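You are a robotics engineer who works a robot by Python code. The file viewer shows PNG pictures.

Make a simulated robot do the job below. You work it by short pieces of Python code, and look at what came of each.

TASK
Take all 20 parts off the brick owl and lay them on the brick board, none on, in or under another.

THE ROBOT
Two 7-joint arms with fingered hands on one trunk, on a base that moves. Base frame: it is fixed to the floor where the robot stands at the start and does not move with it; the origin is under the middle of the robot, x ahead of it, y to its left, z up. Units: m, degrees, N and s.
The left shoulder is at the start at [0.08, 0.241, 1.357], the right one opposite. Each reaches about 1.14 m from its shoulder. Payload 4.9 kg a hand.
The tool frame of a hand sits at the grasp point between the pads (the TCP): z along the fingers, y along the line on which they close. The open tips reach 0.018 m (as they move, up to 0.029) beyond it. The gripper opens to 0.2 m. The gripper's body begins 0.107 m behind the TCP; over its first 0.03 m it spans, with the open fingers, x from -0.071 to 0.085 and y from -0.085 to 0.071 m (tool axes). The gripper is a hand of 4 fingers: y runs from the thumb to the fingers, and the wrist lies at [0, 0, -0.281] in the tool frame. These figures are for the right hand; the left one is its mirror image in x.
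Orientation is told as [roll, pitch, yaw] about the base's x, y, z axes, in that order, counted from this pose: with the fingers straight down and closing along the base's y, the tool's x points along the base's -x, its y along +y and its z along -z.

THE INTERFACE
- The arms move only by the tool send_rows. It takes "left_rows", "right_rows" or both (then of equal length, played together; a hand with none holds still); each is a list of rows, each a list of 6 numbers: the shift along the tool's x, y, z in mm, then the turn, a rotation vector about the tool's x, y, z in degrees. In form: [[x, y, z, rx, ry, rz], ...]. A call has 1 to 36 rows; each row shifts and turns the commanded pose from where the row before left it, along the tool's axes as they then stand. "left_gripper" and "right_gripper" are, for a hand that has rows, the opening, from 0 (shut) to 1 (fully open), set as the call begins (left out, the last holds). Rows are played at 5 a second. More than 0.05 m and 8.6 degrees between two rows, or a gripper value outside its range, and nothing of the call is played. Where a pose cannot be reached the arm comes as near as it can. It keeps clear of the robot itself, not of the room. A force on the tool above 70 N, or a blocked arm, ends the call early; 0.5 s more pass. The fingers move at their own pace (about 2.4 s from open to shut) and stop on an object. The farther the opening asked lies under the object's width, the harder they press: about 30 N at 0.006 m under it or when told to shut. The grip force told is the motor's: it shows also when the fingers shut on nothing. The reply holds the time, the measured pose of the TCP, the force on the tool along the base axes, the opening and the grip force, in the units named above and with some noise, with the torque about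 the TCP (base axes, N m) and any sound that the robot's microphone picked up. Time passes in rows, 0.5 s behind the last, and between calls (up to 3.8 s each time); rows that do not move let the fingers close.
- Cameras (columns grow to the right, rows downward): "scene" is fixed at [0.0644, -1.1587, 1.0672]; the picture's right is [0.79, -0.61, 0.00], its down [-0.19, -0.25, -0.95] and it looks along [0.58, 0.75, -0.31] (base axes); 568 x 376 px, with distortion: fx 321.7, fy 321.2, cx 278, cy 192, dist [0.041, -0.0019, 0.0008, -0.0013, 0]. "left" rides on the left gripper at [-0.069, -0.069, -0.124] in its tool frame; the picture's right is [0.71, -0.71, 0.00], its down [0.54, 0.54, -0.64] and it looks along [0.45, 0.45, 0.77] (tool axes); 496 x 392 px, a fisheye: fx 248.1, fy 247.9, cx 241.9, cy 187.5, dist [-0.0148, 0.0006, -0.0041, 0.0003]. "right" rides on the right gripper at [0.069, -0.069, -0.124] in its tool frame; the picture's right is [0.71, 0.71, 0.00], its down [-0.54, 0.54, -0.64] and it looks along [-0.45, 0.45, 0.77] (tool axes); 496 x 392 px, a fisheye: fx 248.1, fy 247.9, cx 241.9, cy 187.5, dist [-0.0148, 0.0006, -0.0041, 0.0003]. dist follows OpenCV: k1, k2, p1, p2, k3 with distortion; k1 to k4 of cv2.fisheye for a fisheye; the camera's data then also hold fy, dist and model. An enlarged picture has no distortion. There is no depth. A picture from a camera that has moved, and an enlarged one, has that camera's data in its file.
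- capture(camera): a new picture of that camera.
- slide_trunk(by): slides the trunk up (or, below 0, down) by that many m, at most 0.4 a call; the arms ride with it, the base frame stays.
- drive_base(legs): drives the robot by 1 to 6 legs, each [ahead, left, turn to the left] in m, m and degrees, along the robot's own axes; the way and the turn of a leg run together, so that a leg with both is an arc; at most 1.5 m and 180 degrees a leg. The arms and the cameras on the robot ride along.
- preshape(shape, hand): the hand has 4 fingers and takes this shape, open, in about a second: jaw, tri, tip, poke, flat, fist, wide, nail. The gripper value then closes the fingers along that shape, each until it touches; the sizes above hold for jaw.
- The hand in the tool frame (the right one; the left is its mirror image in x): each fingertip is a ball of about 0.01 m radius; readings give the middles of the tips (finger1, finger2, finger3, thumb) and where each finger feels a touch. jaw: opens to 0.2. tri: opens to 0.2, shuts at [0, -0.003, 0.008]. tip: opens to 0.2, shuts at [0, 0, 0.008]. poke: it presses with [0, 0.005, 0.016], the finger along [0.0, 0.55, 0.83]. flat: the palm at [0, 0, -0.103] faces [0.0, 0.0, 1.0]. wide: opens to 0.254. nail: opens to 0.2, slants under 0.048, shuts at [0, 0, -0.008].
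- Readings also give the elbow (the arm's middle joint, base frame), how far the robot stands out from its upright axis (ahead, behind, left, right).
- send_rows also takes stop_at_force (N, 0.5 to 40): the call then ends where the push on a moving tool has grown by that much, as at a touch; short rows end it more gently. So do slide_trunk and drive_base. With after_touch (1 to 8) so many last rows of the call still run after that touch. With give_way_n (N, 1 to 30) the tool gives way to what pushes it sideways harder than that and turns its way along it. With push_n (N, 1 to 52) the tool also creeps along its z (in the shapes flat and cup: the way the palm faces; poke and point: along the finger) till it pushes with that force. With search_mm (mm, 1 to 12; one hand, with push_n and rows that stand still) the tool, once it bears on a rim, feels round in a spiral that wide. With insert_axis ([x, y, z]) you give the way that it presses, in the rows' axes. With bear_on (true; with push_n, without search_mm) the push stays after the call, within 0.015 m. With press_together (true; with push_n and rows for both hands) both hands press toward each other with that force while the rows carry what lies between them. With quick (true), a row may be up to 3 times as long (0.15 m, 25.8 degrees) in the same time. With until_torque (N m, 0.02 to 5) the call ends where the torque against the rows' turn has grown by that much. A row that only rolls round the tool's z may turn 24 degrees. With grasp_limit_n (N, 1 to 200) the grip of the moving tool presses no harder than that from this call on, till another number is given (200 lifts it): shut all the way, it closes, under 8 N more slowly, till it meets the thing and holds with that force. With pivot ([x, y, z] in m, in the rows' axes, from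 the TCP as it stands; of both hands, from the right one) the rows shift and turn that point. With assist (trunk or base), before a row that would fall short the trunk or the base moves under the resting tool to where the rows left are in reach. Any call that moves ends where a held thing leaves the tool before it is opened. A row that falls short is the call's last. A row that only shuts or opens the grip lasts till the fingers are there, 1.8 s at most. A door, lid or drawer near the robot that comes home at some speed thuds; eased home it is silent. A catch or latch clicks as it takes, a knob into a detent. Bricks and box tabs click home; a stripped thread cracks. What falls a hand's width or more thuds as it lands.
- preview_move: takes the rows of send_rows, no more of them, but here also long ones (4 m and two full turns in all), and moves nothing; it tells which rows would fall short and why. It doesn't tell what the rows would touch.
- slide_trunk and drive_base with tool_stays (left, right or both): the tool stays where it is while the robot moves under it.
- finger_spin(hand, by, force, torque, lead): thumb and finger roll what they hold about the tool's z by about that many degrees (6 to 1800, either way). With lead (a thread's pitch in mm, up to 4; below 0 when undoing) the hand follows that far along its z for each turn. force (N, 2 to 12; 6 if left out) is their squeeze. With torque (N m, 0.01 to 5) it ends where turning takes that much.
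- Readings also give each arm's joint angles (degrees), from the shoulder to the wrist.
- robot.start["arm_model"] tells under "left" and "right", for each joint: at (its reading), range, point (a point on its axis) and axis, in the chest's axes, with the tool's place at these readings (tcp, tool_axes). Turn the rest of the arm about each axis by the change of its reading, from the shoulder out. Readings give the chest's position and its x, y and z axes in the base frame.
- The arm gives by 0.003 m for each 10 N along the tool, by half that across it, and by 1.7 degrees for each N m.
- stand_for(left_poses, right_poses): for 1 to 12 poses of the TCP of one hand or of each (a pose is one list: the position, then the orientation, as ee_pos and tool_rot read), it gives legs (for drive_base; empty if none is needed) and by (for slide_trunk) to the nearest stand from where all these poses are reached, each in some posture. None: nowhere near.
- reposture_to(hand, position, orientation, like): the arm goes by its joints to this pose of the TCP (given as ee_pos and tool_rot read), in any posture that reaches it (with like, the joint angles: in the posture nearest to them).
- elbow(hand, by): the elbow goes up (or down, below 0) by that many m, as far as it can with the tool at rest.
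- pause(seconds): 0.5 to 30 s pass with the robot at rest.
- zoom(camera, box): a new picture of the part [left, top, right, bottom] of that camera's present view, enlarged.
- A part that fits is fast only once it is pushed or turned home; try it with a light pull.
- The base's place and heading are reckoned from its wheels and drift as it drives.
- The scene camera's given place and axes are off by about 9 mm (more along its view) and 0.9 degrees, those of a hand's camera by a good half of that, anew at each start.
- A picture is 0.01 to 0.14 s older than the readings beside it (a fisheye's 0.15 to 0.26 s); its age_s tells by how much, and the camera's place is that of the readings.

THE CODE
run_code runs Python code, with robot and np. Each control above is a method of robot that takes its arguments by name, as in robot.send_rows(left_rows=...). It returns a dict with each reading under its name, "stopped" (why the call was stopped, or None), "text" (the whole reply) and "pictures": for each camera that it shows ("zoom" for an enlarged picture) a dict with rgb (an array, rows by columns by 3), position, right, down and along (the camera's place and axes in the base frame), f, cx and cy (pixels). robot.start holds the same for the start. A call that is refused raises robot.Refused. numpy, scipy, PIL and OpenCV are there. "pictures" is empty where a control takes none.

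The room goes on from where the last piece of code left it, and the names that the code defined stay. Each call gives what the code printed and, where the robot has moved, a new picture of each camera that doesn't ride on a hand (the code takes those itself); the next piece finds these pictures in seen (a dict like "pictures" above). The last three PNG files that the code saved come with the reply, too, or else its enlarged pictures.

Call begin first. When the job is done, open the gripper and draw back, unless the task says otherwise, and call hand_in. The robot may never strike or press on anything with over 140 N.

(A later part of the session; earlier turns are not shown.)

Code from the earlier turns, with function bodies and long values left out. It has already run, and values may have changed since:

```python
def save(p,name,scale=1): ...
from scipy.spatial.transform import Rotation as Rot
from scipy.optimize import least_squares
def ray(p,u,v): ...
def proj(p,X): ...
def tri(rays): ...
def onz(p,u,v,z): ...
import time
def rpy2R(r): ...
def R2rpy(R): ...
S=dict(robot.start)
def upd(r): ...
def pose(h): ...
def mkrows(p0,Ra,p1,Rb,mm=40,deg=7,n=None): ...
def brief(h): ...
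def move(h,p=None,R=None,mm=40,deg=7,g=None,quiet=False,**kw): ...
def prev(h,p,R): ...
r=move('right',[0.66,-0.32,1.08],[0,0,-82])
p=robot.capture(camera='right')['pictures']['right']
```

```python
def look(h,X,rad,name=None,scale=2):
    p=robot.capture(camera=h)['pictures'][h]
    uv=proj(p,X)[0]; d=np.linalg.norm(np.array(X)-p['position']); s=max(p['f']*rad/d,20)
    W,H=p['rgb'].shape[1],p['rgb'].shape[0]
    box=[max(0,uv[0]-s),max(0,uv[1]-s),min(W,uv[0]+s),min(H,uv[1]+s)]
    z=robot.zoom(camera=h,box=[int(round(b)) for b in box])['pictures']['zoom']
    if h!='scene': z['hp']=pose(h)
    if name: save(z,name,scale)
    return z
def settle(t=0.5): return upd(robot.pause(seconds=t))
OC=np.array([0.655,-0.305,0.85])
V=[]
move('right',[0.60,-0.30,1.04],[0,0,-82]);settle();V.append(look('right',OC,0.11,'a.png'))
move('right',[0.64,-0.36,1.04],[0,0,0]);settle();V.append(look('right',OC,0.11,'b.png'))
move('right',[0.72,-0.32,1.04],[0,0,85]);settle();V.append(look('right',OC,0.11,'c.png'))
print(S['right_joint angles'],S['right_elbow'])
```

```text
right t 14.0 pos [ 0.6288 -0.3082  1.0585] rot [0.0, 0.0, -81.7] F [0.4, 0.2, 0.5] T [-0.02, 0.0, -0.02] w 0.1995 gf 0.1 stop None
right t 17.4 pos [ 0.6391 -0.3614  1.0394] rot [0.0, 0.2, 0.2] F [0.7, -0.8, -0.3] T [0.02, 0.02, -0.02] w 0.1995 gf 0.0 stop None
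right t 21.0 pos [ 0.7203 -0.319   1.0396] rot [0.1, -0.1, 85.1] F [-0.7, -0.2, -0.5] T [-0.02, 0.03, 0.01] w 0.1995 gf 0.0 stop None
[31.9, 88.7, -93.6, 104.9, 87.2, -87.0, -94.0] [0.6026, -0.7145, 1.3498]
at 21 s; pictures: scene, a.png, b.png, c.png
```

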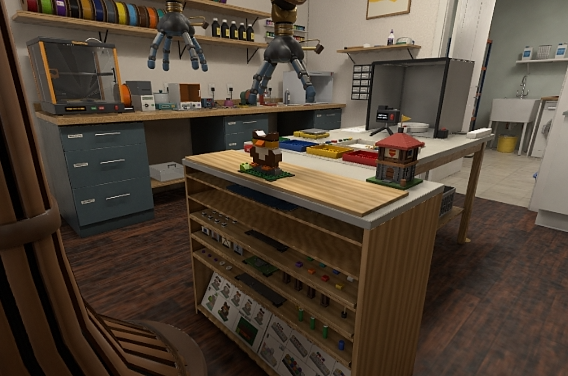

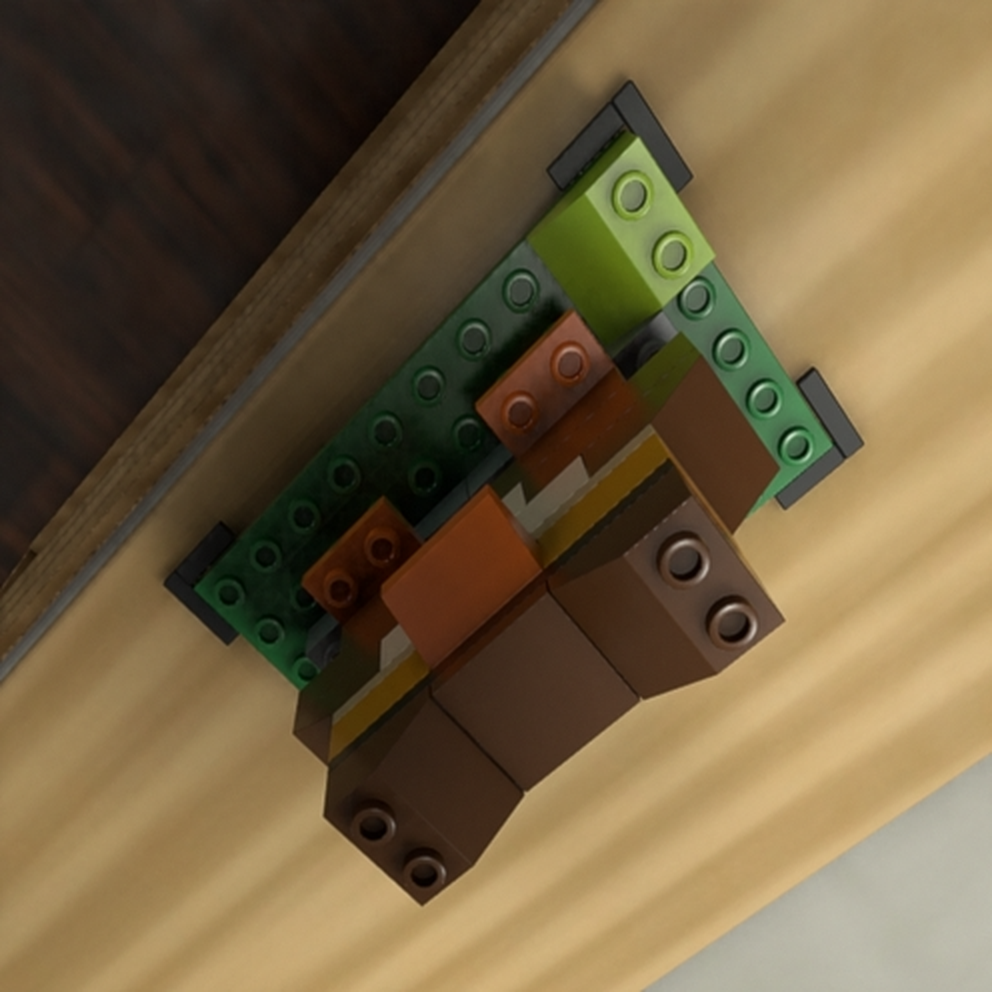

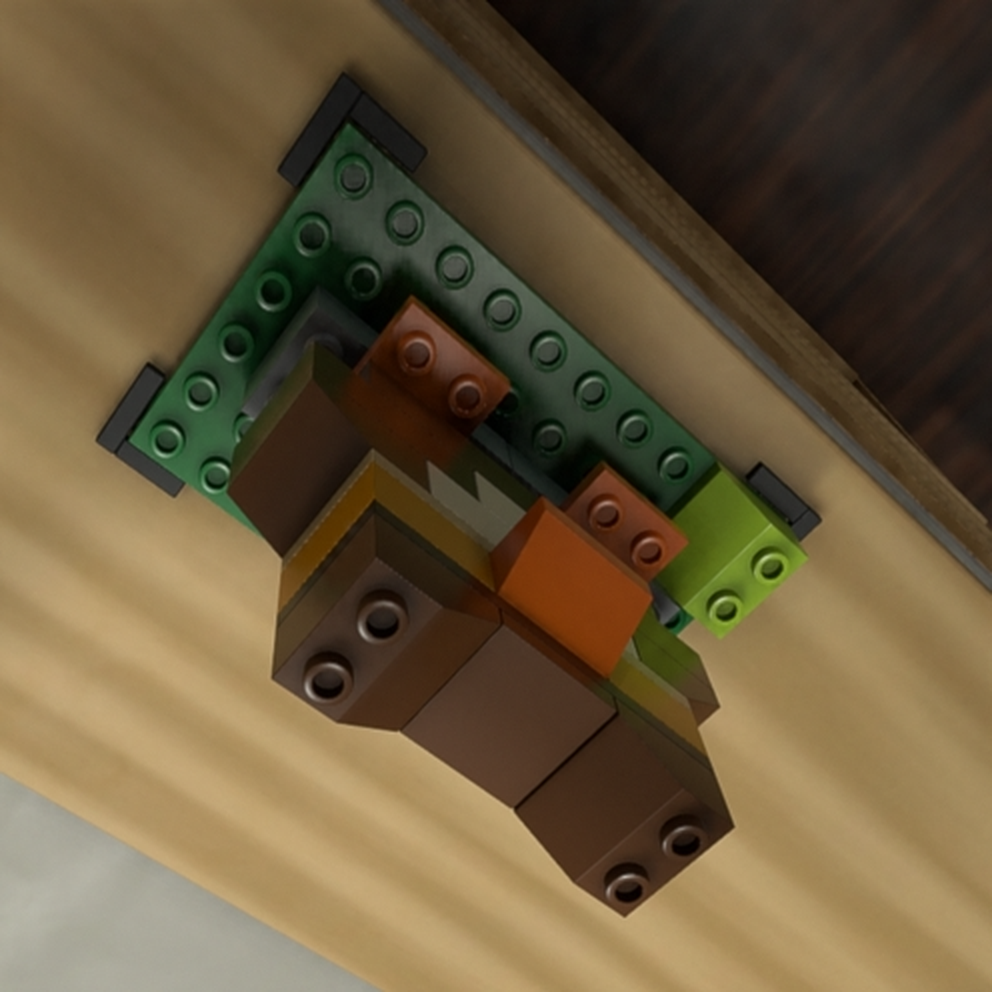

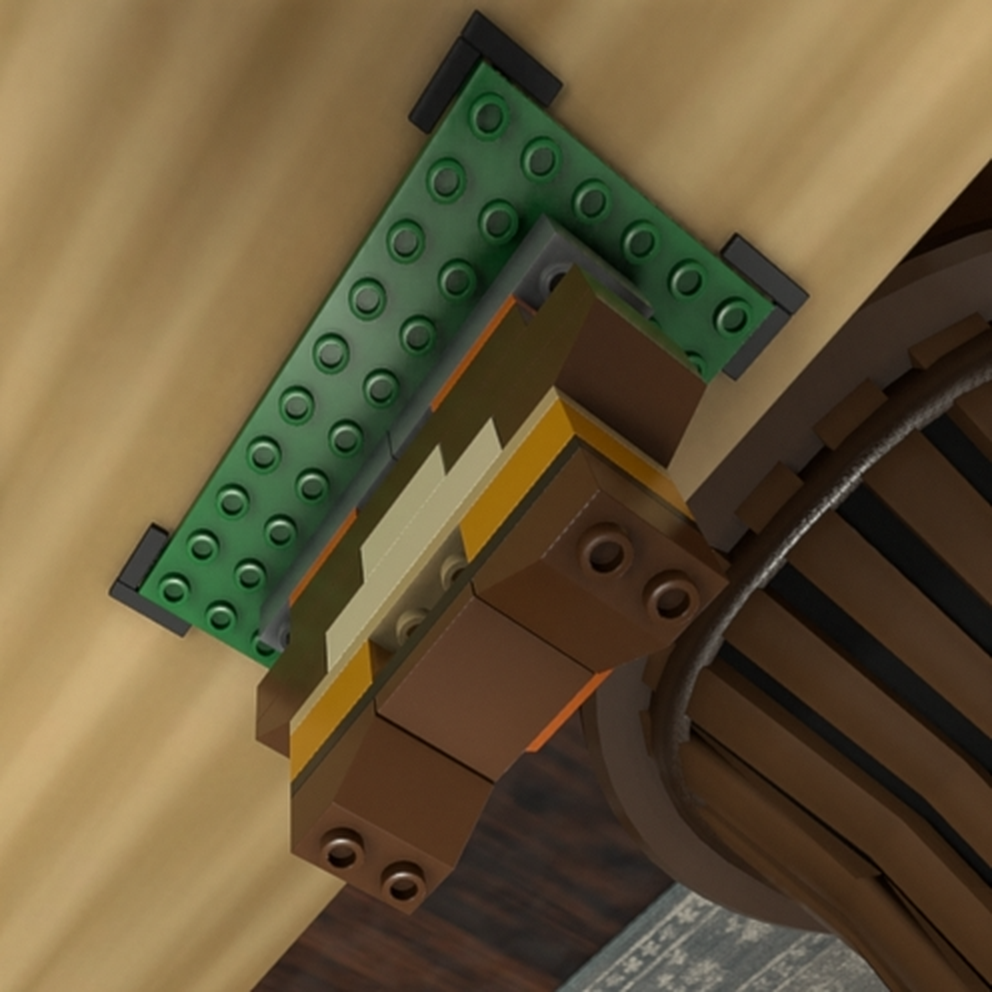

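```python
def st(i,j,z): return np.array([(i-2.5)*16,(j-4.5)*16,z+3.4])/1000
T=134.4
obs=[[((632,194),st(0,9,19.2)),((674,255),st(1,9,19.2)),((697,296),st(2,9,0)),((731,349),st(3,9,0)),((765,398),st(4,9,0)),((796,446),st(5,9,0)),((521,290),st(0,7,0)),((474,339),st(0,6,0)),((428,385),st(0,5,0)),((343,474),st(0,3,0)),((265,556),st(0,1,0)),((229,593),st(0,0,0)),((684,558),st(2,7,T)),((732,622),st(3,7,T)),((374,823),st(2,2,T)),((425,871),st(3,2,T)),((569,363),st(1,7,25.6)),((519,412),st(1,6,25.6)),((381,548),st(1,3,25.6)),((338,590),st(1,2,25.6))],
[((353,176),st(0,0,0)),((404,222),st(0,1,0)),((502,309),st(0,3,0)),((591,390),st(0,5,0)),((675,465),st(0,7,0)),((311,235),st(1,0,0)),((235,343),st(3,0,0)),((166,440),st(5,0,0)),((770,565),st(0,9,19.2)),((724,608),st(1,9,19.2)),((383,617),st(2,2,T)),((328,678),st(3,2,T)),((684,838),st(2,7,T)),((627,885),st(3,7,T)),((416,353),st(1,2,25.6)),((467,397),st(1,3,25.6)),((604,513),st(1,6,25.6)),((648,550),st(1,7,25.6))],
[((488,116),st(5,0,0)),((591,200),st(3,0,0)),((733,317),st(0,0,0)),((445,180),st(5,1,0)),((367,298),st(5,3,0)),((296,405),st(5,5,0)),((232,501),st(5,7,0)),((174,589),st(5,9,0)),((605,550),st(3,2,T)),((672,597),st(2,2,T)),((342,850),st(3,7,T)),((403,883),st(2,7,T))]]
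def corr(p,c):
    q=dict(p);M=np.stack([p['right'],p['down'],p['along']],1)
    q['position']=p['position']+M@c[:3]
    M2=M@Rot.from_rotvec(c[3:6]).as_matrix()
    q['right'],q['down'],q['along']=M2.T
    return q
def Rz(a): return Rot.from_euler('z',a,degrees=True).as_matrix()
def res(x,fs=False):
    out=[]
    for p,ob in zip(V,obs):
        q=corr(p,x[4:10]);P=np.array([o[1] for o in ob])*(x[10] if fs else 1)
        uv=proj(q,P@Rz(x[3]).T+x[:3]);out.append((uv-(np.array([o[0] for o in ob])+.5)/2+.5).ravel())
    out.append(x[4:7]/0.005*0.3);out.append(x[7:10]/0.01*0.3)
    return np.concatenate(out)
for fs in (True,False):
    s=least_squares(res,[0.655,-0.305,0.8,8,0,0,0,0,0,0,1],args=(fs,),x_scale=[.001]*3+[.3]+[.001]*3+[.003]*3+[.01])
    print(s.x,np.sqrt(np.mean(s.fun**2)))
xr=s.x.copy()
for p in V: 
    hp=p['hp'];print(hp[1].T@(p['position']-hp[0]))
```

```text
[ 0.6609 -0.3024  0.7937  4.8012 -0.0029  0.0028  0.0014 -0.0011 -0.0142  0.0225  1.0522] 0.38291402564584254
[ 0.6614 -0.3029  0.8928  5.0263 -0.0021  0.0598 -0.0566 -0.0022 -0.0117  0.0195  1.    ] 0.9362650828460117
[ 0.0687 -0.0677 -0.1235]
[ 0.0676 -0.0686 -0.123 ]
[ 0.0694 -0.07   -0.1238]
at 21 s; pictures: none, as the robot has not moved
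```

```python
move('right',[0.66,-0.50,1.08],[0,0,5])
try:
    r=upd(robot.reposture_to(hand='left',position=[0.56,0.10,1.15],orientation=[0,0,8],like=[60,89,-90,110,90,-90,0]))
    print(r['text'])
except robot.Refused as e: print('refused',e)
```

```text
right t 24.3 pos [ 0.6608 -0.5018  1.0804] rot [-0.3, -0.1, 4.7] F [-0.7, -0.3, 1.0] T [-0.02, 0.02, 0.0] w 0.1995 gf 0.1 stop None
refused it found no way there; nothing moved
at 24 s; pictures: scene
```

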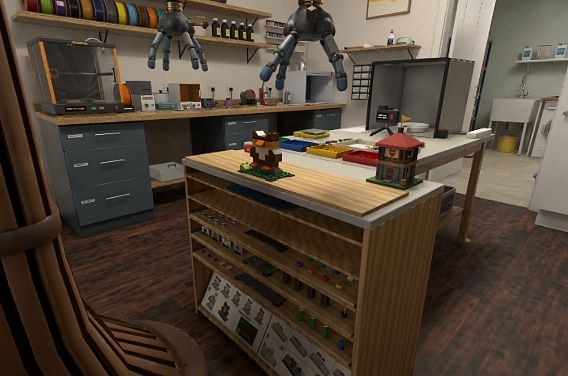

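```python
AM=robot.start['arm_model']
def fk(h,q,chest=None):
    m=AM[h];R=np.eye(3);t=np.zeros(3);pts=[]
    for i in range(7):
        a=np.array(m['axis'][i]);a=a/np.linalg.norm(a);pt=np.array(m['point'][i]);pts.append(R@pt+t)
        Ri=Rot.from_rotvec(a*np.radians(q[i]-m['at'][i])).as_matrix()
        t=R@(pt-Ri@pt)+t;R=R@Ri
    C=np.array(S['chest axes']).T;c=np.array(S['chest position'])
    return C@(R@np.array(m['tcp'])+t)+c, C@R@np.array(m['tool_axes']).T, np.array(pts)@C.T+c
for h in('left','right'):
    p_,R_,pts=fk(h,S[h+'_joint angles']);print(p_,S[h+'_ee_pos'],R2rpy(R_),pts[3],S[h+'_elbow'])
def ik(h,p,R,q0,w=0.0005):
    if np.shape(R)==(3,): R=rpy2R(R)
    rg=np.array(AM[h]['range'])
    def f(q):
        a,B,_=fk(h,q);return np.concatenate([(a-p)*100,Rot.from_matrix(B.T@R).as_rotvec()*30,(q-q0)*w])
    s=least_squares(f,np.clip(q0,rg[:,0]+1,rg[:,1]-1),bounds=(rg[:,0],rg[:,1]))
    return s.x,np.linalg.norm(s.fun[:6]),fk(h,s.x)[2][3]
rng=np.random.default_rng(0);rg=np.array(AM['left']['range'])
for k in range(25):
    q,e,el=ik('left',np.array([0.56,0.10,1.15]),[0,0,8],rng.uniform(rg[:,0],rg[:,1]))
    if e<0.05: print(q.round(0),el)
```

```text
[0.5445 0.1273 1.1535] [0.5613, 0.1332, 1.1446] [ 0.0265 -0.8506  8.1003] [ 0.5151 -0.2812  1.3625] [0.5208, -0.2691, 1.3608]
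[ 0.6429 -0.5069  1.0876] [0.6608, -0.5018, 1.0804] [-0.0627 -1.0794  4.7632] [ 0.4919 -0.8954  1.3655] [0.4981, -0.881, 1.3678]
[ -35.   77.   69.  119.   92.  115. -171.] [ 0.5097 -0.2735  1.2573]
[ -35.   77.   69.  119.  -88. -115.    9.] [ 0.5098 -0.2735  1.2573]
[ -39.  124.  103.  119. -117.  -65.   20.] [ 0.4441 -0.2668  1.5861]
[ -41.  103.   87.  119. -103.  -87.   12.] [ 0.49   -0.3086  1.4448]
[ 68.  76. -69. 119. -92. 115. -42.] [0.2462 0.3088 1.2574]
[ -37.   83.   73.  119.   88.  109. -171.] [ 0.5094 -0.2896  1.2975]
[  71.  124. -103.  119.  -63.   65.  -53.] [0.2084 0.2523 1.5899]
[ 73. 113. -94. 119. -70.  75. -48.] [0.2035 0.2919 1.5216]
[ -35.   77.   69.  119.   92.  115. -171.] [ 0.5097 -0.2735  1.2573]
[ -41.  105.   88.  119.   76.   85. -167.] [ 0.487  -0.3075  1.4575]
[  72.   90.  -79.  119.   96. -100.  137.] [0.2201 0.3255 1.3552]
[ -35.   77.   69.  119.   92.  115. -171.] [ 0.5097 -0.2735  1.2573]
[ -41.  108.   91.  119.   74.   82. -167.] [ 0.4815 -0.3045  1.4791]
[ -35.   77.   69.  119.  -88. -115.    9.] [ 0.5098 -0.2735  1.2573]
[ -39.  124.  103.  119.   63.   65. -160.] [ 0.4441 -0.2668  1.5861]
[ -41.  101.   86.  119. -102.  -88.   12.] [ 0.4925 -0.3093  1.4332]
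[  68.   76.  -69.  119.   88. -115.  138.] [0.2462 0.3088 1.2574]
at 24 s; pictures: none, as the robot has not moved
```

```python
done=False
for pos,ori,like in [([0.56,0.10,1.15],[0,0,8],[72,90,-79,119,-84,100,-43]),([0.56,0.10,1.15],[0,0,8],[72,90,-79,119,96,-100,137]),([0.56,0.10,1.15],[0,0,-82],[72,90,-79,119,96,-100,47]),([0.6,0.15,1.15],[0,0,-82],[72,90,-79,119,-84,100,-130]),([0.62,0.15,1.2],[0,-70,8],[10,10,0,110,-80,-30,0])]:
    try:
        r=upd(robot.reposture_to(hand='left',position=pos,orientation=ori,like=like)); print(ori,like); print(r['text']);break
    except robot.Refused as e: print('refused',e)
```

```text
refused it found no way there; nothing moved
refused it found no way there; nothing moved
refused it found no way there; nothing moved
refused it found no way there; nothing moved
[0, -70, 8] [10, 10, 0, 110, -80, -30, 0]
time_s: 28.0
left_ee_pos: [0.6198, 0.1491, 1.1995]
left_tool_rot: [-0.1, -69.9, 8.2]
left_contact_force: [-0.2, -1.2, 1.0]
left_wrist_torque: [-0.01, 0.02, 0.01]
left_grip_width: 0.2
left_grasp_force: 0.0
left_shape: jaw
left_fingertips: [[-0.1107, 0.0, 0.0081], [0.0001, 0.1095, 0.0079], [0.1098, 0.0004, 0.0078], [-0.0004, -0.1099, 0.0077]]
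left_joint angles: [-32.5, 98.4, 101.6, 147.6, -20.6, -108.1, -21.4]
left_elbow: [0.528, -0.2425, 1.3953]
right_ee_pos: [0.6601, -0.5, 1.0802]
right_tool_rot: [-0.3, -0.1, 4.8]
right_contact_force: [0.0, -0.4, 0.2]
right_wrist_torque: [-0.04, -0.01, -0.01]
right_grip_width: 0.1995
right_grasp_force: 0.0
right_shape: tip
right_fingertips: [[0.1465, 0.0002, -0.0128], [-0.0006, 0.1093, 0.0072], [-0.1456, 0.0005, -0.0136], [0.0, -0.1096, 0.0077]]
right_joint angles: [57.2, 93.6, -88.1, 124.2, 93.2, -89.9, -19.9]
right_elbow: [0.4993, -0.8803, 1.3675]
trunk travel left (down, up): [-0.36, 0.48]
robot x, y, heading: [0.0622, -0.342, 8.0]
stands out: [0.729, 0.3, 0.531, 0.676]
chest position: [0.0759, -0.35, 1.3384]
chest axes: [[0.9901, 0.1399, -0.0095], [-0.1398, 0.9902, 0.0059], [0.0103, -0.0046, 0.9999]]
at 28 s; pictures: scene
```

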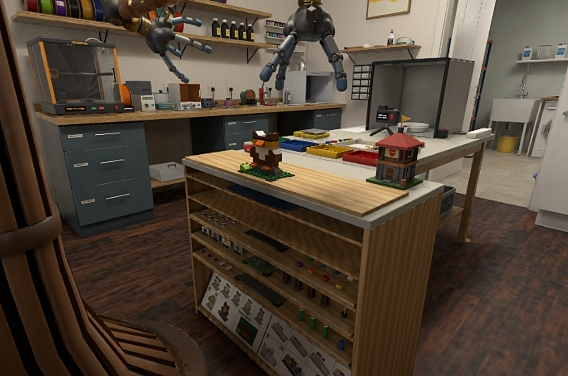

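```python
move('left',[0.88,0.10,1.28],[0,-80,8]);print(S['left_joint angles'],S['left_elbow'])
r=upd(robot.elbow(hand='left',by=-0.35));print(r['stopped'],S['left_joint angles'],S['left_elbow'])
```

```text
left t 30.1 pos [0.8795 0.1008 1.2805] rot [1.0, -80.0, 6.7] F [0.0, -0.1, 1.2] T [0.01, 0.06, 0.01] w 0.2 gf 0.1 stop None
[-43.8, 102.7, 100.9, 118.6, -11.2, -71.3, -13.1] [0.4866, -0.3175, 1.4372]
None [-36.5, 52.8, 62.2, 118.6, 2.2, -75.8, 43.5] [0.4486, -0.2343, 1.0915]
at 33 s; pictures: scene
```

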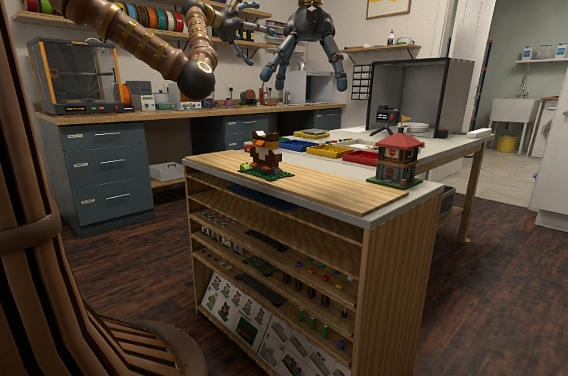

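```python
r=upd(robot.elbow(hand='left',by=-0.15));print(r['stopped'],S['left_joint angles'],S['left_elbow'])
for k in range(12):
    q,e,el=ik('left',np.array([0.88,0.10,1.28]),[0,-80,8],np.array([50,40,-60,110,0,-60,100.])+rng.normal(0,25,7))
    if e<0.05: print(q.round(0),el)
```

```text
None [1.6, 32.7, 10.8, 118.6, 10.3, -71.9, 79.2] [0.3791, -0.0418, 0.9949]
[ 40.  39. -37. 115.  14. -65. 106.] [0.3276 0.109  1.0251]
[ 54.  50. -58. 115.  15. -61. 122.] [0.3019 0.1931 1.0794]
[ 53.  49. -57. 115.  15. -61. 121.] [0.3029 0.1898 1.0765]
[ 36.  37. -32. 115.  13. -65. 102.] [0.3335 0.0901 1.0174]
[ 52.  48. -55. 115.  15. -61. 120.] [0.3049 0.1829 1.0707]
[ 30.  36. -25. 115.  13. -66.  98.] [0.3415 0.0651 1.0094]
[ 52.  48. -55. 115.  15. -62. 120.] [0.3051 0.1823 1.0702]
[ 29.  35. -23. 115.  13. -67.  97.] [0.3439 0.0575 1.0074]
[ 43.  41. -42. 115.  14. -64. 109.] [0.3223 0.126  1.0332]
[ 42.  41. -41. 115.  14. -64. 108.] [0.3233 0.1227 1.0315]
[ 39.  39. -36. 115.  14. -65. 105.] [0.3289 0.1048 1.0233]
[ 49.  45. -50. 115.  14. -63. 115.] [0.3123 0.1586 1.0526]
at 36 s; pictures: scene
```

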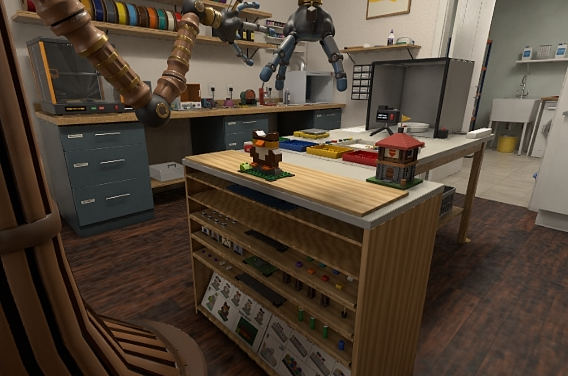

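```python
r=upd(robot.reposture_to(hand='left',position=[0.88,0.10,1.28],orientation=[0,-80,8],like=[54,50,-58,115,15,-61,122]));print(S['left_joint angles'],S['left_elbow'])
if S['left_elbow'][1]>0.05:
    r=upd(robot.elbow(hand='left',by=0.25));print(r['stopped'],S['left_joint angles'],S['left_elbow'])
    print(prev('left',[0.62,0.05,1.12],[0,0,-30]))
```

```text
[55.1, 49.6, -58.1, 118.7, 14.7, -62.7, 122.5] [0.2996, 0.2089, 1.0754]
None [66.4, 87.5, -90.5, 118.6, 9.9, -52.8, 171.9] [0.267, 0.3253, 1.3279]
every row is in reach
left fingertips at the last pose, as now bent (base frame): [[0.717, -0.006, 1.112], [0.676, 0.144, 1.111], [0.526, 0.104, 1.112], [0.566, -0.046, 1.112]]
at 42 s; pictures: scene
```

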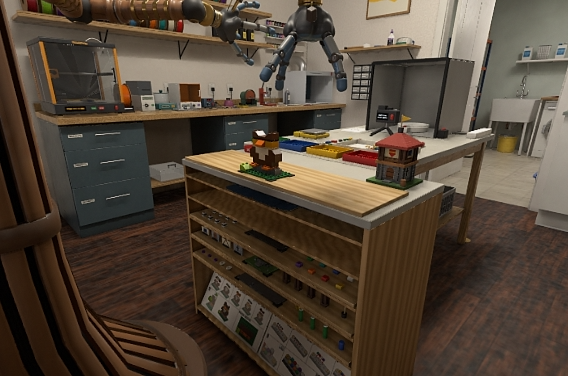

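```python
move('left',[0.56,0.12,1.12],[0,0,-50]);print(S['left_joint angles'],S['left_elbow'])
upd(robot.preshape(shape='tip',hand='left'))
V0=list(V)
move('right',[0.56,-0.20,1.06],[0,0,-85]);settle(1);V.append(look('right',OC,0.11,'a.png'))
move('right',[0.70,-0.26,1.06],[0,0,-85]);settle(1);V.append(look('right',OC,0.11,'b.png'))
move('right',[0.60,-0.33,1.16],[0,0,-85]);settle(1);V.append(look('right',OC,0.11,'c.png'))
```

```text
left t 46.0 pos [0.5616 0.1179 1.1196] rot [-0.4, 0.0, -50.0] F [-0.6, -0.4, 0.1] T [0.0, -0.03, 0.04] w 0.2 gf 0.1 stop None
[75.4, 108.6, -95.7, 121.3, 103.5, -75.3, 75.2] [0.199, 0.324, 1.4956]
right t 50.1 pos [ 0.5604 -0.2021  1.0619] rot [0.0, -0.1, -84.9] F [-0.2, 0.3, 0.0] T [0.01, 0.02, 0.0] w 0.1995 gf 0.1 stop None
right t 52.9 pos [ 0.6977 -0.261   1.0578] rot [0.0, 0.5, -84.8] F [-0.2, 0.0, -0.1] T [-0.03, -0.01, -0.01] w 0.1995 gf 0.1 stop None
right t 55.2 pos [ 0.6008 -0.3297  1.1603] rot [0.5, 0.2, -84.9] F [0.3, 0.0, 0.3] T [0.03, 0.0, 0.01] w 0.1994 gf 0.2 stop None
at 56 s; pictures: scene, a.png, b.png, c.png
```

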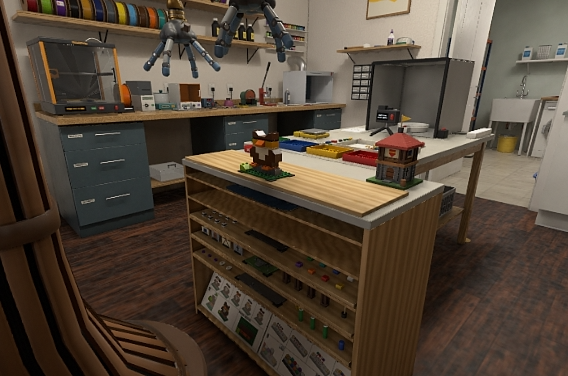

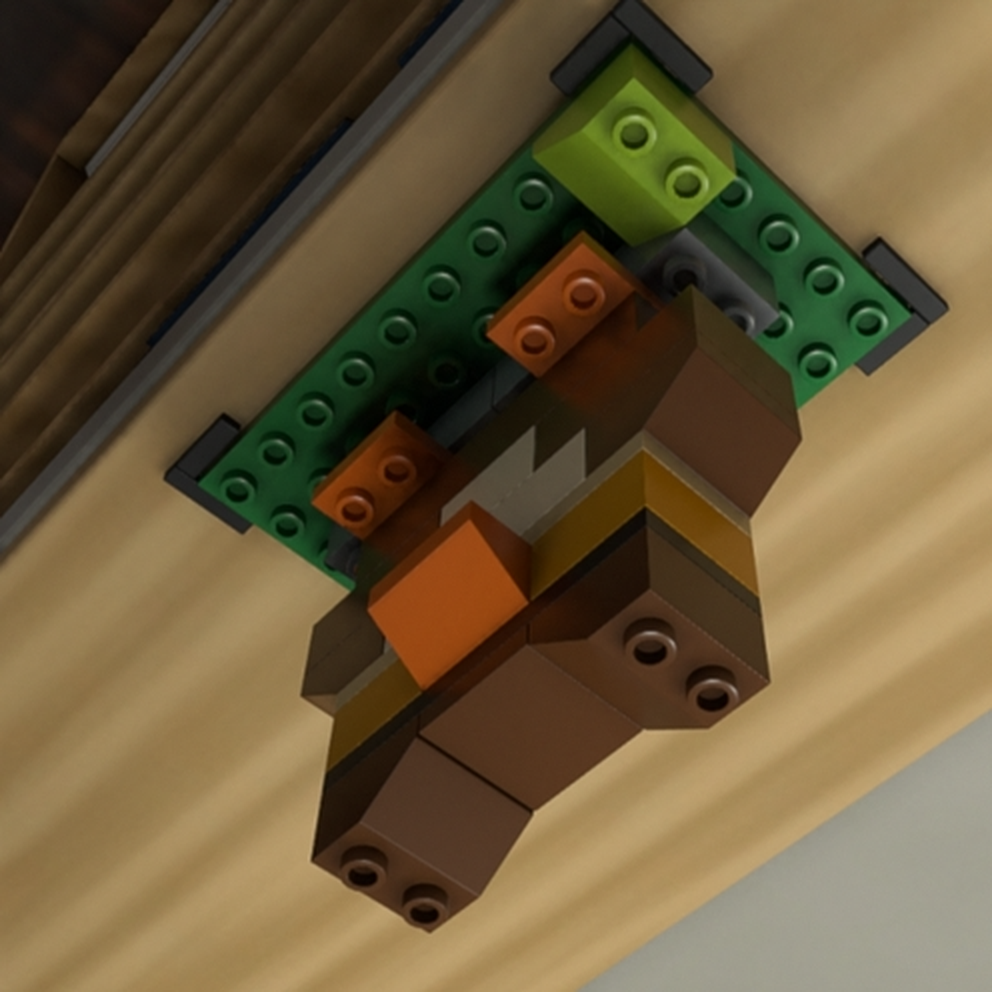

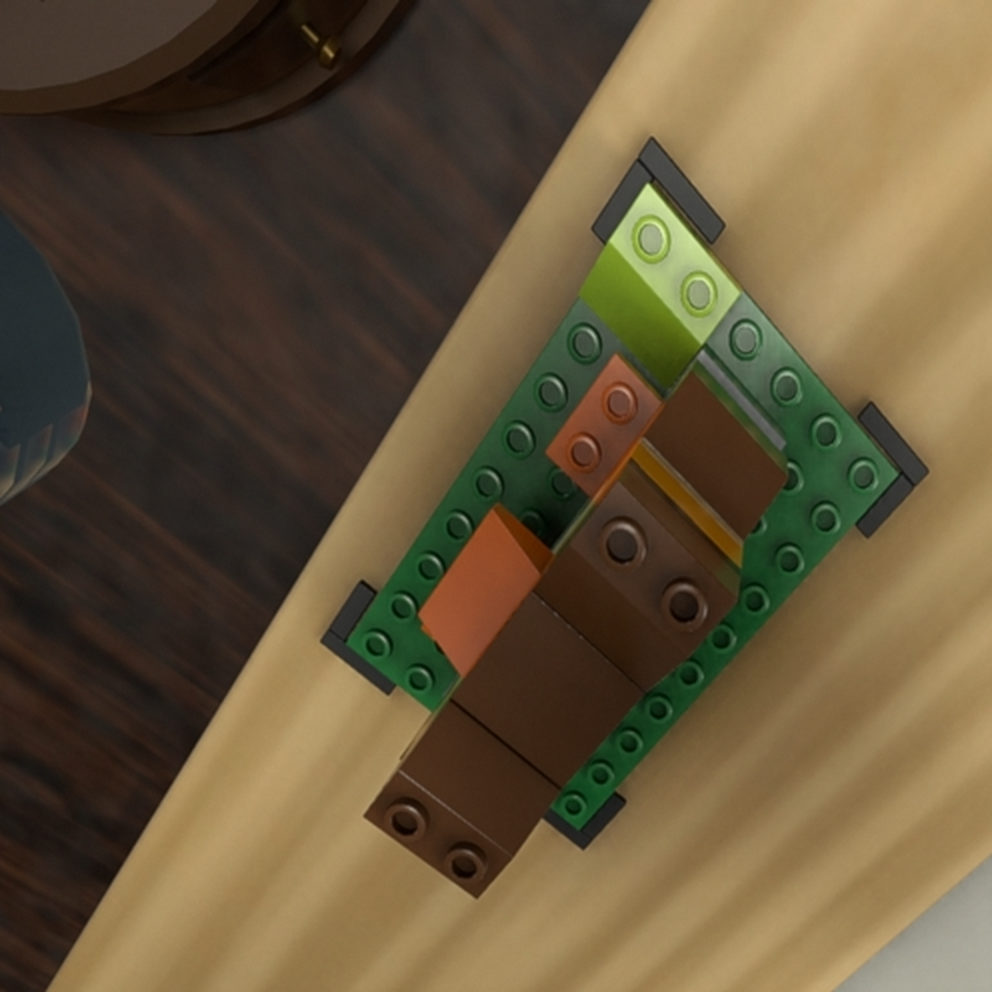

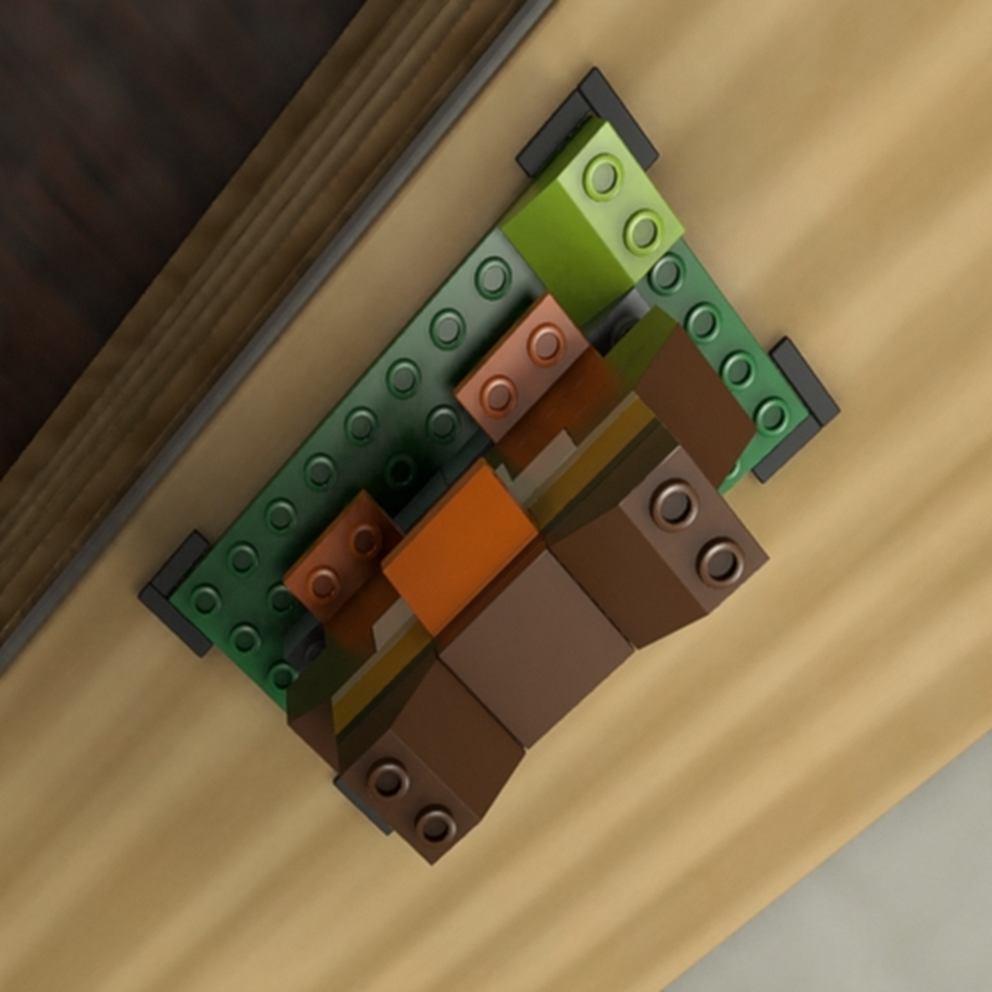

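```python
obs+=[[((634,131),st(0,9,19.2)),((688,180),st(1,9,19.2)),((779,235),st(3,9,0)),((868,320),st(5,9,0)),((534,193),st(0,7,0)),((442,286),st(0,5,0)),((356,372),st(0,3,0)),((238,488),st(0,0,0)),((585,293),st(1,7,25.6)),((535,339),st(1,6,25.6)),((355,509),st(1,2,25.6)),((650,643),st(2,7,T)),((713,691),st(3,7,T)),((364,868),st(2,2,T)),((424,907),st(3,2,T))],
[((651,238),st(0,9,19.2)),((699,293),st(1,9,19.2)),((745,339),st(2,9,0)),((864,475),st(5,9,0)),((584,342),st(0,7,0)),((518,439),st(0,5,0)),((377,644),st(0,0,0)),((573,806),st(5,0,0)),((690,674),st(5,4,0)),((620,402),st(1,7,25.6)),((623,544),st(2,7,T)),((685,603),st(3,7,T)),((406,819),st(2,2,T)),((466,862),st(3,2,T))],
[((603,176),st(0,9,19.2)),((643,231),st(1,9,19.2)),((772,414),st(5,9,0)),((702,322),st(3,9,0)),((493,277),st(0,7,0)),((404,378),st(0,5,0)),((319,470),st(0,3,0)),((205,599),st(0,0,0)),((547,344),st(1,7,25.6)),((324,585),st(1,2,25.6)),((675,503),st(2,7,T)),((721,562),st(3,7,T)),((388,779),st(2,2,T)),((436,826),st(3,2,T))]]
s=least_squares(res,[0.655,-0.305,0.8,8,0,0,0,0,0,0,1],args=(True,),x_scale=[.001]*3+[.3]+[.001]*3+[.003]*3+[.01])
print(s.x,np.sqrt(np.mean(s.fun**2)))
i=0
for ob in obs:
    e=s.fun[i:i+2*len(ob)].reshape(-1,2);i+=2*len(ob);print(e.mean(0),e.std(0))
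# per view pose noise allowed
def res2(x):
    out=[]
    for k,(p,ob) in enumerate(zip(V,obs)):
        n=x[12+6*k:18+6*k]
        q=corr(corr(p,x[4:10]),n);P=np.array([o[1] for o in ob])*np.array([x[10],x[10],x[11]])
        uv=proj(q,P@Rz(x[3]).T+x[:3]);out.append((uv-(np.array([o[0] for o in ob])+.5)/2+.5).ravel())
        out.append(n[:3]/0.0005*.3);out.append(n[3:]/0.002*.3)
    out.append(x[4:7]/0.005*0.3);out.append(x[7:10]/0.01*0.3)
    return np.concatenate(out)
s2=least_squares(res2,list(s.x)+[s.x[10]]+[0]*36,x_scale='jac');print(s2.x[:12]);print(np.sqrt(np.diag(np.linalg.inv(s2.jac.T@s2.jac)))[:12]*.3);print(s2.x[12:].reshape(-1,6))
```

```text
[ 0.6609 -0.3032  0.8865  6.1327 -0.0044  0.0542 -0.0486 -0.0046  0.0018  0.0045  0.9923] 1.1718800641364273
[-0.9659 -1.7401] [0.4385 0.5669]
[-1.6037  0.3884] [0.3075 0.4966]
[1.4005 0.8829] [0.2795 0.3128]
[0.7775 0.4114] [0.6094 0.5432]
[ 1.1214 -0.5458] [0.3754 0.462 ]
[0.2018 0.9141] [0.3104 0.4557]
[ 0.6606 -0.3028  0.8135  6.4406 -0.0046  0.0083  0.0071 -0.0017  0.0042  0.0002  0.9953  0.9946]
[0.0003 0.0003 0.0052 0.2155 0.0006 0.0032 0.0038 0.001  0.0025 0.003  0.0033 0.0037]
[[-0.0004 -0.0003  0.0003  0.0031 -0.0002  0.0007]
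 [-0.0005  0.0004 -0.0007 -0.0012 -0.0008  0.    ]
 [ 0.0002  0.0002  0.0003 -0.002   0.0006  0.0006]
 [ 0.0005 -0.      0.0003  0.0005 -0.0013 -0.0011]
 [ 0.0003 -0.0004 -0.      0.0009  0.0013 -0.0002]
 [-0.0001  0.0001 -0.0001 -0.0013  0.0005 -0.0001]]
at 56 s; pictures: none, as the robot has not moved
```

```python
def grip(h,g,n=1,**kw):
    r=upd(robot.send_rows(**{h+'_rows':[[0]*6]*n,h+'_gripper':float(g)},**kw));return r
move('right',[0.66,-0.55,0.95],[0,0,-83.6],g=0.2)
grip('right',0.2);print(S['right_grip_width'],S['right_fingertips'])
look('scene',pose('right')[0]+[0,0,0.02],0.07,'a.png')
upd(robot.preshape(shape='nail',hand='right'));print(S['right_grip_width'],S['right_fingertips'])
for g in (0.3,0.24,0.2,0.16):
    grip('right',g,3);print(g,S['right_grip_width'],S['right_fingertips'])
look('scene',pose('right')[0]+[0,0,0.02],0.07,'b.png')
p=robot.capture(camera='right')['pictures']['right'];save(p,'c.png',2)
```

```text
right t 58.3 pos [ 0.659  -0.5519  0.9515] rot [0.0, -0.6, -84.2] F [0.5, 0.5, -0.1] T [-0.06, 0.0, 0.0] w 0.0764 gf 0.0 stop None
0.0406 [[0.1448, 0.0, -0.0124], [0.0002, 0.023, 0.0057], [-0.1452, 0.0003, -0.0125], [-0.0002, -0.028, 0.0066]]
0.1908 [[0.1462, -0.0005, -0.0128], [0.0001, 0.109, 0.0091], [-0.1457, 0.0001, -0.0129], [-0.0003, -0.1094, 0.0084]]
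0.3 0.0597 [[0.1439, -0.0006, -0.011], [0.0001, 0.0391, 0.0001], [-0.1457, 0.0001, -0.0129], [0.0004, -0.0397, 0.0005]]
0.24 0.0484 [[0.1456, -0.0009, -0.0139], [0.0006, 0.0339, -0.0077], [-0.1454, 0.0005, -0.0118], [0.0003, -0.0334, -0.0077]]
0.2 0.0392 [[0.1456, -0.0009, -0.0139], [0.001, 0.0309, -0.0086], [-0.1462, 0.0, -0.0129], [-0.0006, -0.0286, -0.0081]]
0.16 0.0313 [[0.1456, -0.0009, -0.0139], [-0.0005, 0.0254, -0.0079], [-0.1462, 0.0, -0.0129], [0.0001, -0.0258, -0.0075]]
at 68 s; pictures: scene, a.png, b.png, c.png
```

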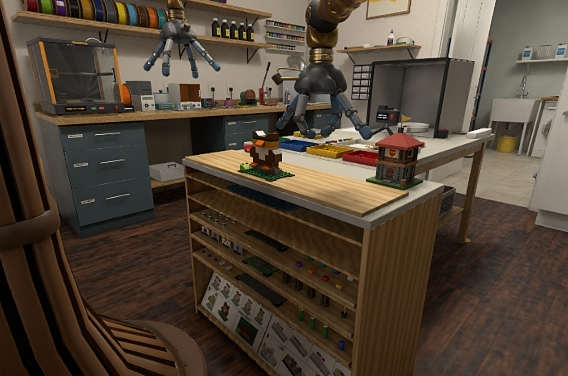

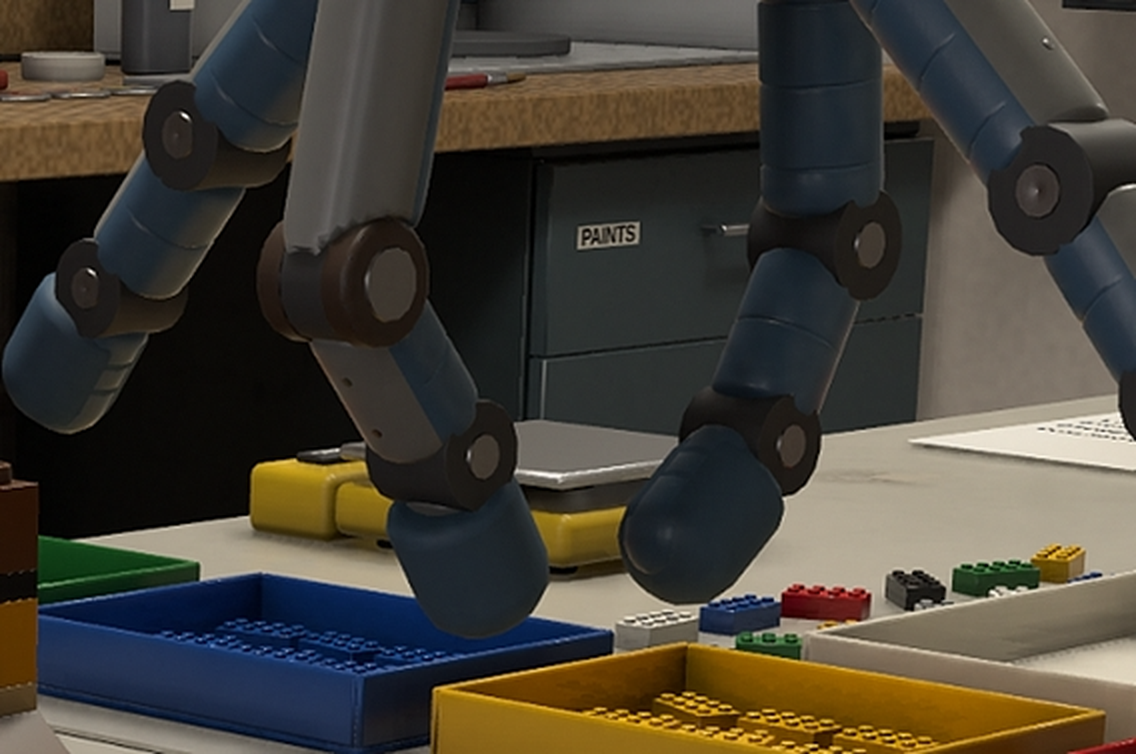

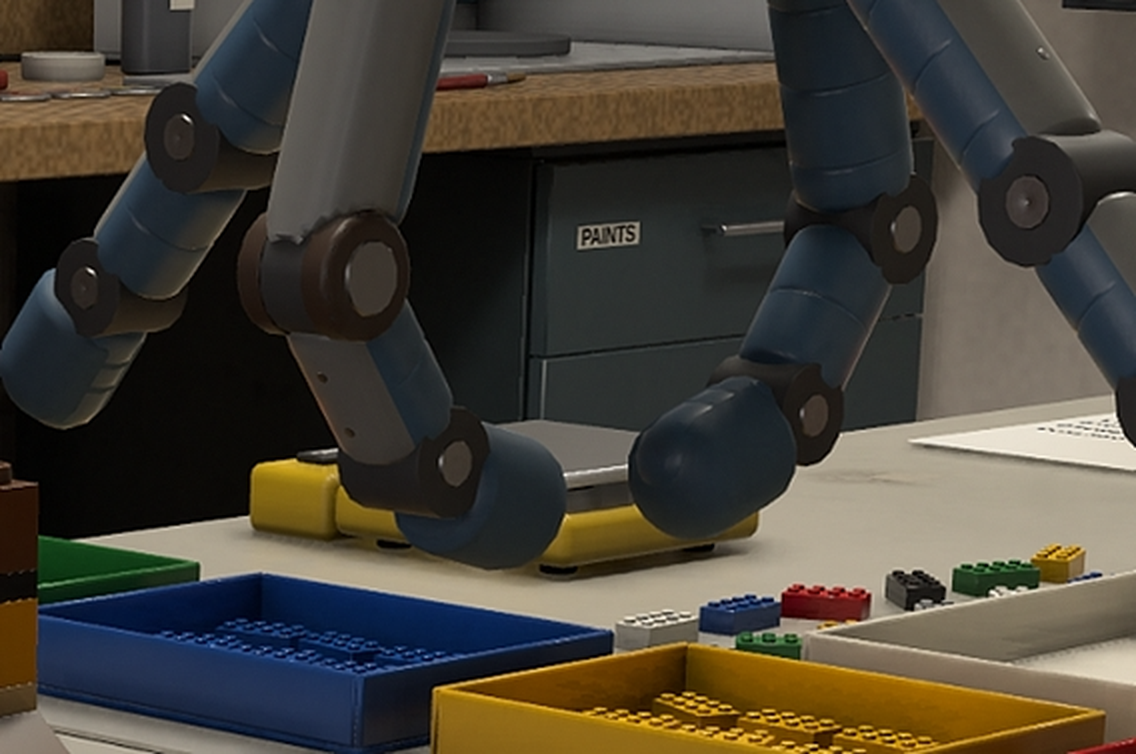

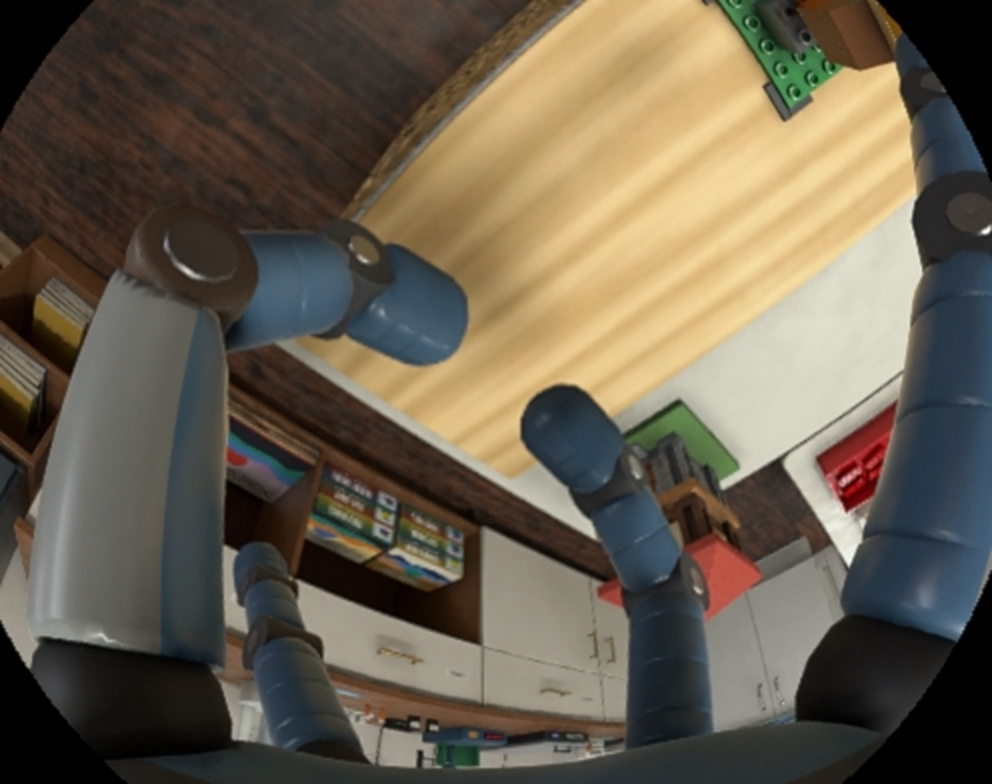

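```python
move('right',[0.72,-0.58,0.95],[0,0,-83.6])
upd(robot.preshape(shape='tip',hand='right'))
for g in (0.3,0.25,0.2,0.16):
    grip('right',g,3);settle();print(g,S['right_grip_width'],S['right_fingertips'])
move('right',[0.72,-0.58,0.86],[0,0,-83.6])
r=move('right',[0.72,-0.58,0.79],[0,0,-83.6],mm=2,stop_at_force=2.0)
print(r['text'])
```

```text
right t 69.3 pos [ 0.7196 -0.5775  0.9495] rot [-0.3, 0.4, -83.5] F [0.2, -0.3, 0.2] T [0.0, 0.02, 0.01] w 0.032 gf 0.0 stop None
0.3 0.0576 [[0.1462, 0.0004, -0.0131], [-0.0005, 0.0393, 0.0082], [-0.1455, -0.0001, -0.013], [-0.0003, -0.0399, 0.0089]]
0.25 0.0507 [[0.1459, -0.0005, -0.0122], [0.0001, 0.0336, 0.0085], [-0.1455, -0.0001, -0.013], [-0.0002, -0.0342, 0.0078]]
0.2 0.0414 [[0.1459, -0.0005, -0.0122], [0.0004, 0.0288, 0.0075], [-0.1455, -0.0001, -0.013], [0.0004, -0.0314, 0.0081]]
0.16 0.0308 [[0.1442, 0.0, -0.0117], [0.0002, 0.0248, 0.0072], [-0.1455, -0.0001, -0.013], [-0.0006, -0.0255, 0.009]]
right t 80.6 pos [ 0.7193 -0.58    0.8615] rot [0.2, 0.0, -83.6] F [-0.4, -0.6, 0.2] T [0.0, -0.01, -0.01] w 0.0308 gf 0.0 stop None
STOPPED stopped in row 26 (right hand): the force on the tool changed by as much as was asked; the commanded pose now lies on the row's line, as far along as the tool got
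right t 86.4 pos [ 0.72   -0.5811  0.8123] rot [0.2, 0.1, -83.6] F [0.1, 0.3, 0.7] T [0.01, 0.04, -0.01] w 0.0308 gf 0.1 stop stopped in row 26 (right hand): the force on the tool changed by as much as was asked; the commanded pose now lies on the row's line, as far along as the tool got
time_s: 86.4
left_ee_pos: [0.5622, 0.1175, 1.1195]
left_tool_rot: [-0.2, 0.0, -50.1]
left_contact_force: [0.5, 0.4, -1.2]
left_wrist_torque: [-0.02, 0.0, 0.0]
left_grip_width: 0.1996
left_grasp_force: 0.0
left_shape: tip
left_fingertips: [[-0.1474, 0.0, -0.0138], [0.0001, 0.1095, 0.0079], [0.1482, 0.0003, -0.0138], [-0.0004, -0.1099, 0.0077]]
left_joint angles: [75.3, 108.8, -96.0, 121.3, 103.6, -74.8, 75.1]
left_elbow: [0.1985, 0.3249, 1.5001]
right_ee_pos: [0.72, -0.5811, 0.8123]
right_tool_rot: [0.2, 0.1, -83.6]
right_contact_force: [0.1, 0.3, 0.7]
right_wrist_torque: [0.01, 0.04, -0.01]
right_grip_width: 0.0308
right_grasp_force: 0.1
right_shape: tip
right_fingertips: [[0.1442, 0.0, -0.0117], [0.0002, 0.0248, 0.0072], [-0.1455, -0.0001, -0.013], [0.0002, -0.0249, 0.0079]]
right_touch: [-, -, -, [-0.0012, -0.0267, 0.0199]]
right_joint angles: [60.4, 75.9, -112.1, 104.5, 69.4, -72.8, 51.8]
right_elbow: [0.4671, -0.888, 1.2347]
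right joints allow a turn about the tool's z of: [160.0, -220.0]
trunk travel left (down, up): [-0.376, 0.464]
robot x, y, heading: [0.0622, -0.342, 8.0]
stands out: [0.697, 0.3, 0.726, 0.68]
chest position: [0.0755, -0.3485, 1.3578]
chest axes: [[0.9901, 0.1398, -0.009], [-0.1398, 0.9902, 0.0045], [0.0096, -0.0032, 0.9999]]
stopped in row 26 (right hand): the force on the tool changed by as much as was asked; the commanded pose now lies on the row's line, as far along as the tool got
at 86 s; pictures: scene
```

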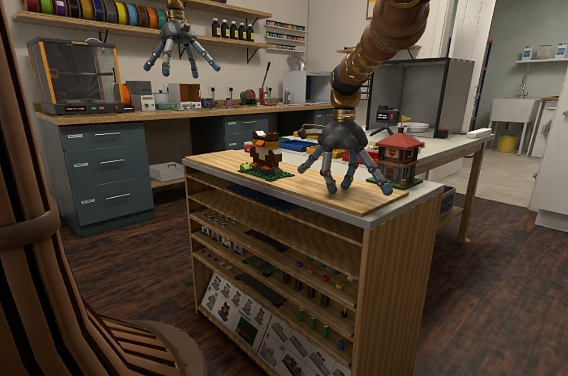

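```python
ZB=0.7924
OP=np.array([0.6606,-0.3028,0.7988]);OY=6.44
def O(X,Y,Z): return OP+Rz(OY)@np.array([X,Y,Z])/1000
def toO(p): return Rz(OY).T@(np.array(p)-OP)*1000
def touches(h):
    p,R=pose(h);t=S.get(h+'_touch');return t
def upd(r):
    for h in('left','right'): 
        if h+'_ee_pos' in r: S.pop(h+'_touch',None)
    for k,v in r.items():
        if k!='pictures': S[k]=v
    return r
print(repr(S['right_touch']))
RD=[0,0,OY-90]
move('right',[0.72,-0.58,1.02],RD)
move('right',O(0,0,121.6+20+30),RD,g=0.02)
r=move('right',O(0,0,121.6+20-12),RD,mm=1.5,stop_at_force=2.0)
print(S['right_fingertips'],S.get('right_touch'),toO(pose('right')[0]))
look('scene',O(0,0,110),0.08,'a.png')
```

```text
[None, None, None, [-0.0012, -0.0267, 0.0199]]
right t 88.1 pos [ 0.7219 -0.5788  1.0204] rot [-0.1, -0.2, -83.6] F [0.1, -0.4, -0.8] T [-0.01, 0.0, 0.0] w 0.031 gf 0.0 stop None
right t 90.3 pos [ 0.6593 -0.305   0.9685] rot [-0.1, -0.2, -83.6] F [0.3, -0.2, 0.0] T [-0.02, 0.0, 0.04] w 0.0041 gf 0.0 stop None
STOPPED stopped in row 22 (right hand): the force on the tool changed by as much as was asked; the commanded pose now lies on the row's line, as far along as the tool got
right t 95.2 pos [ 0.6626 -0.3003  0.9387] rot [0.0, 0.3, -83.5] F [-0.6, -0.4, 0.2] T [0.0, -0.02, 0.01] w 0.0051 gf 0.1 stop stopped in row 22 (right hand): the force on the tool changed by as much as was asked; the commanded pose now lies on the row's line, as far along as the tool got
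[[0.146, 0.0004, -0.013], [0.0001, 0.0114, 0.008], [-0.1455, -0.0001, -0.013], [-0.0009, -0.0115, 0.0085]] None [  2.2678   2.2599 139.9   ]
at 95 s; pictures: scene, a.png
```

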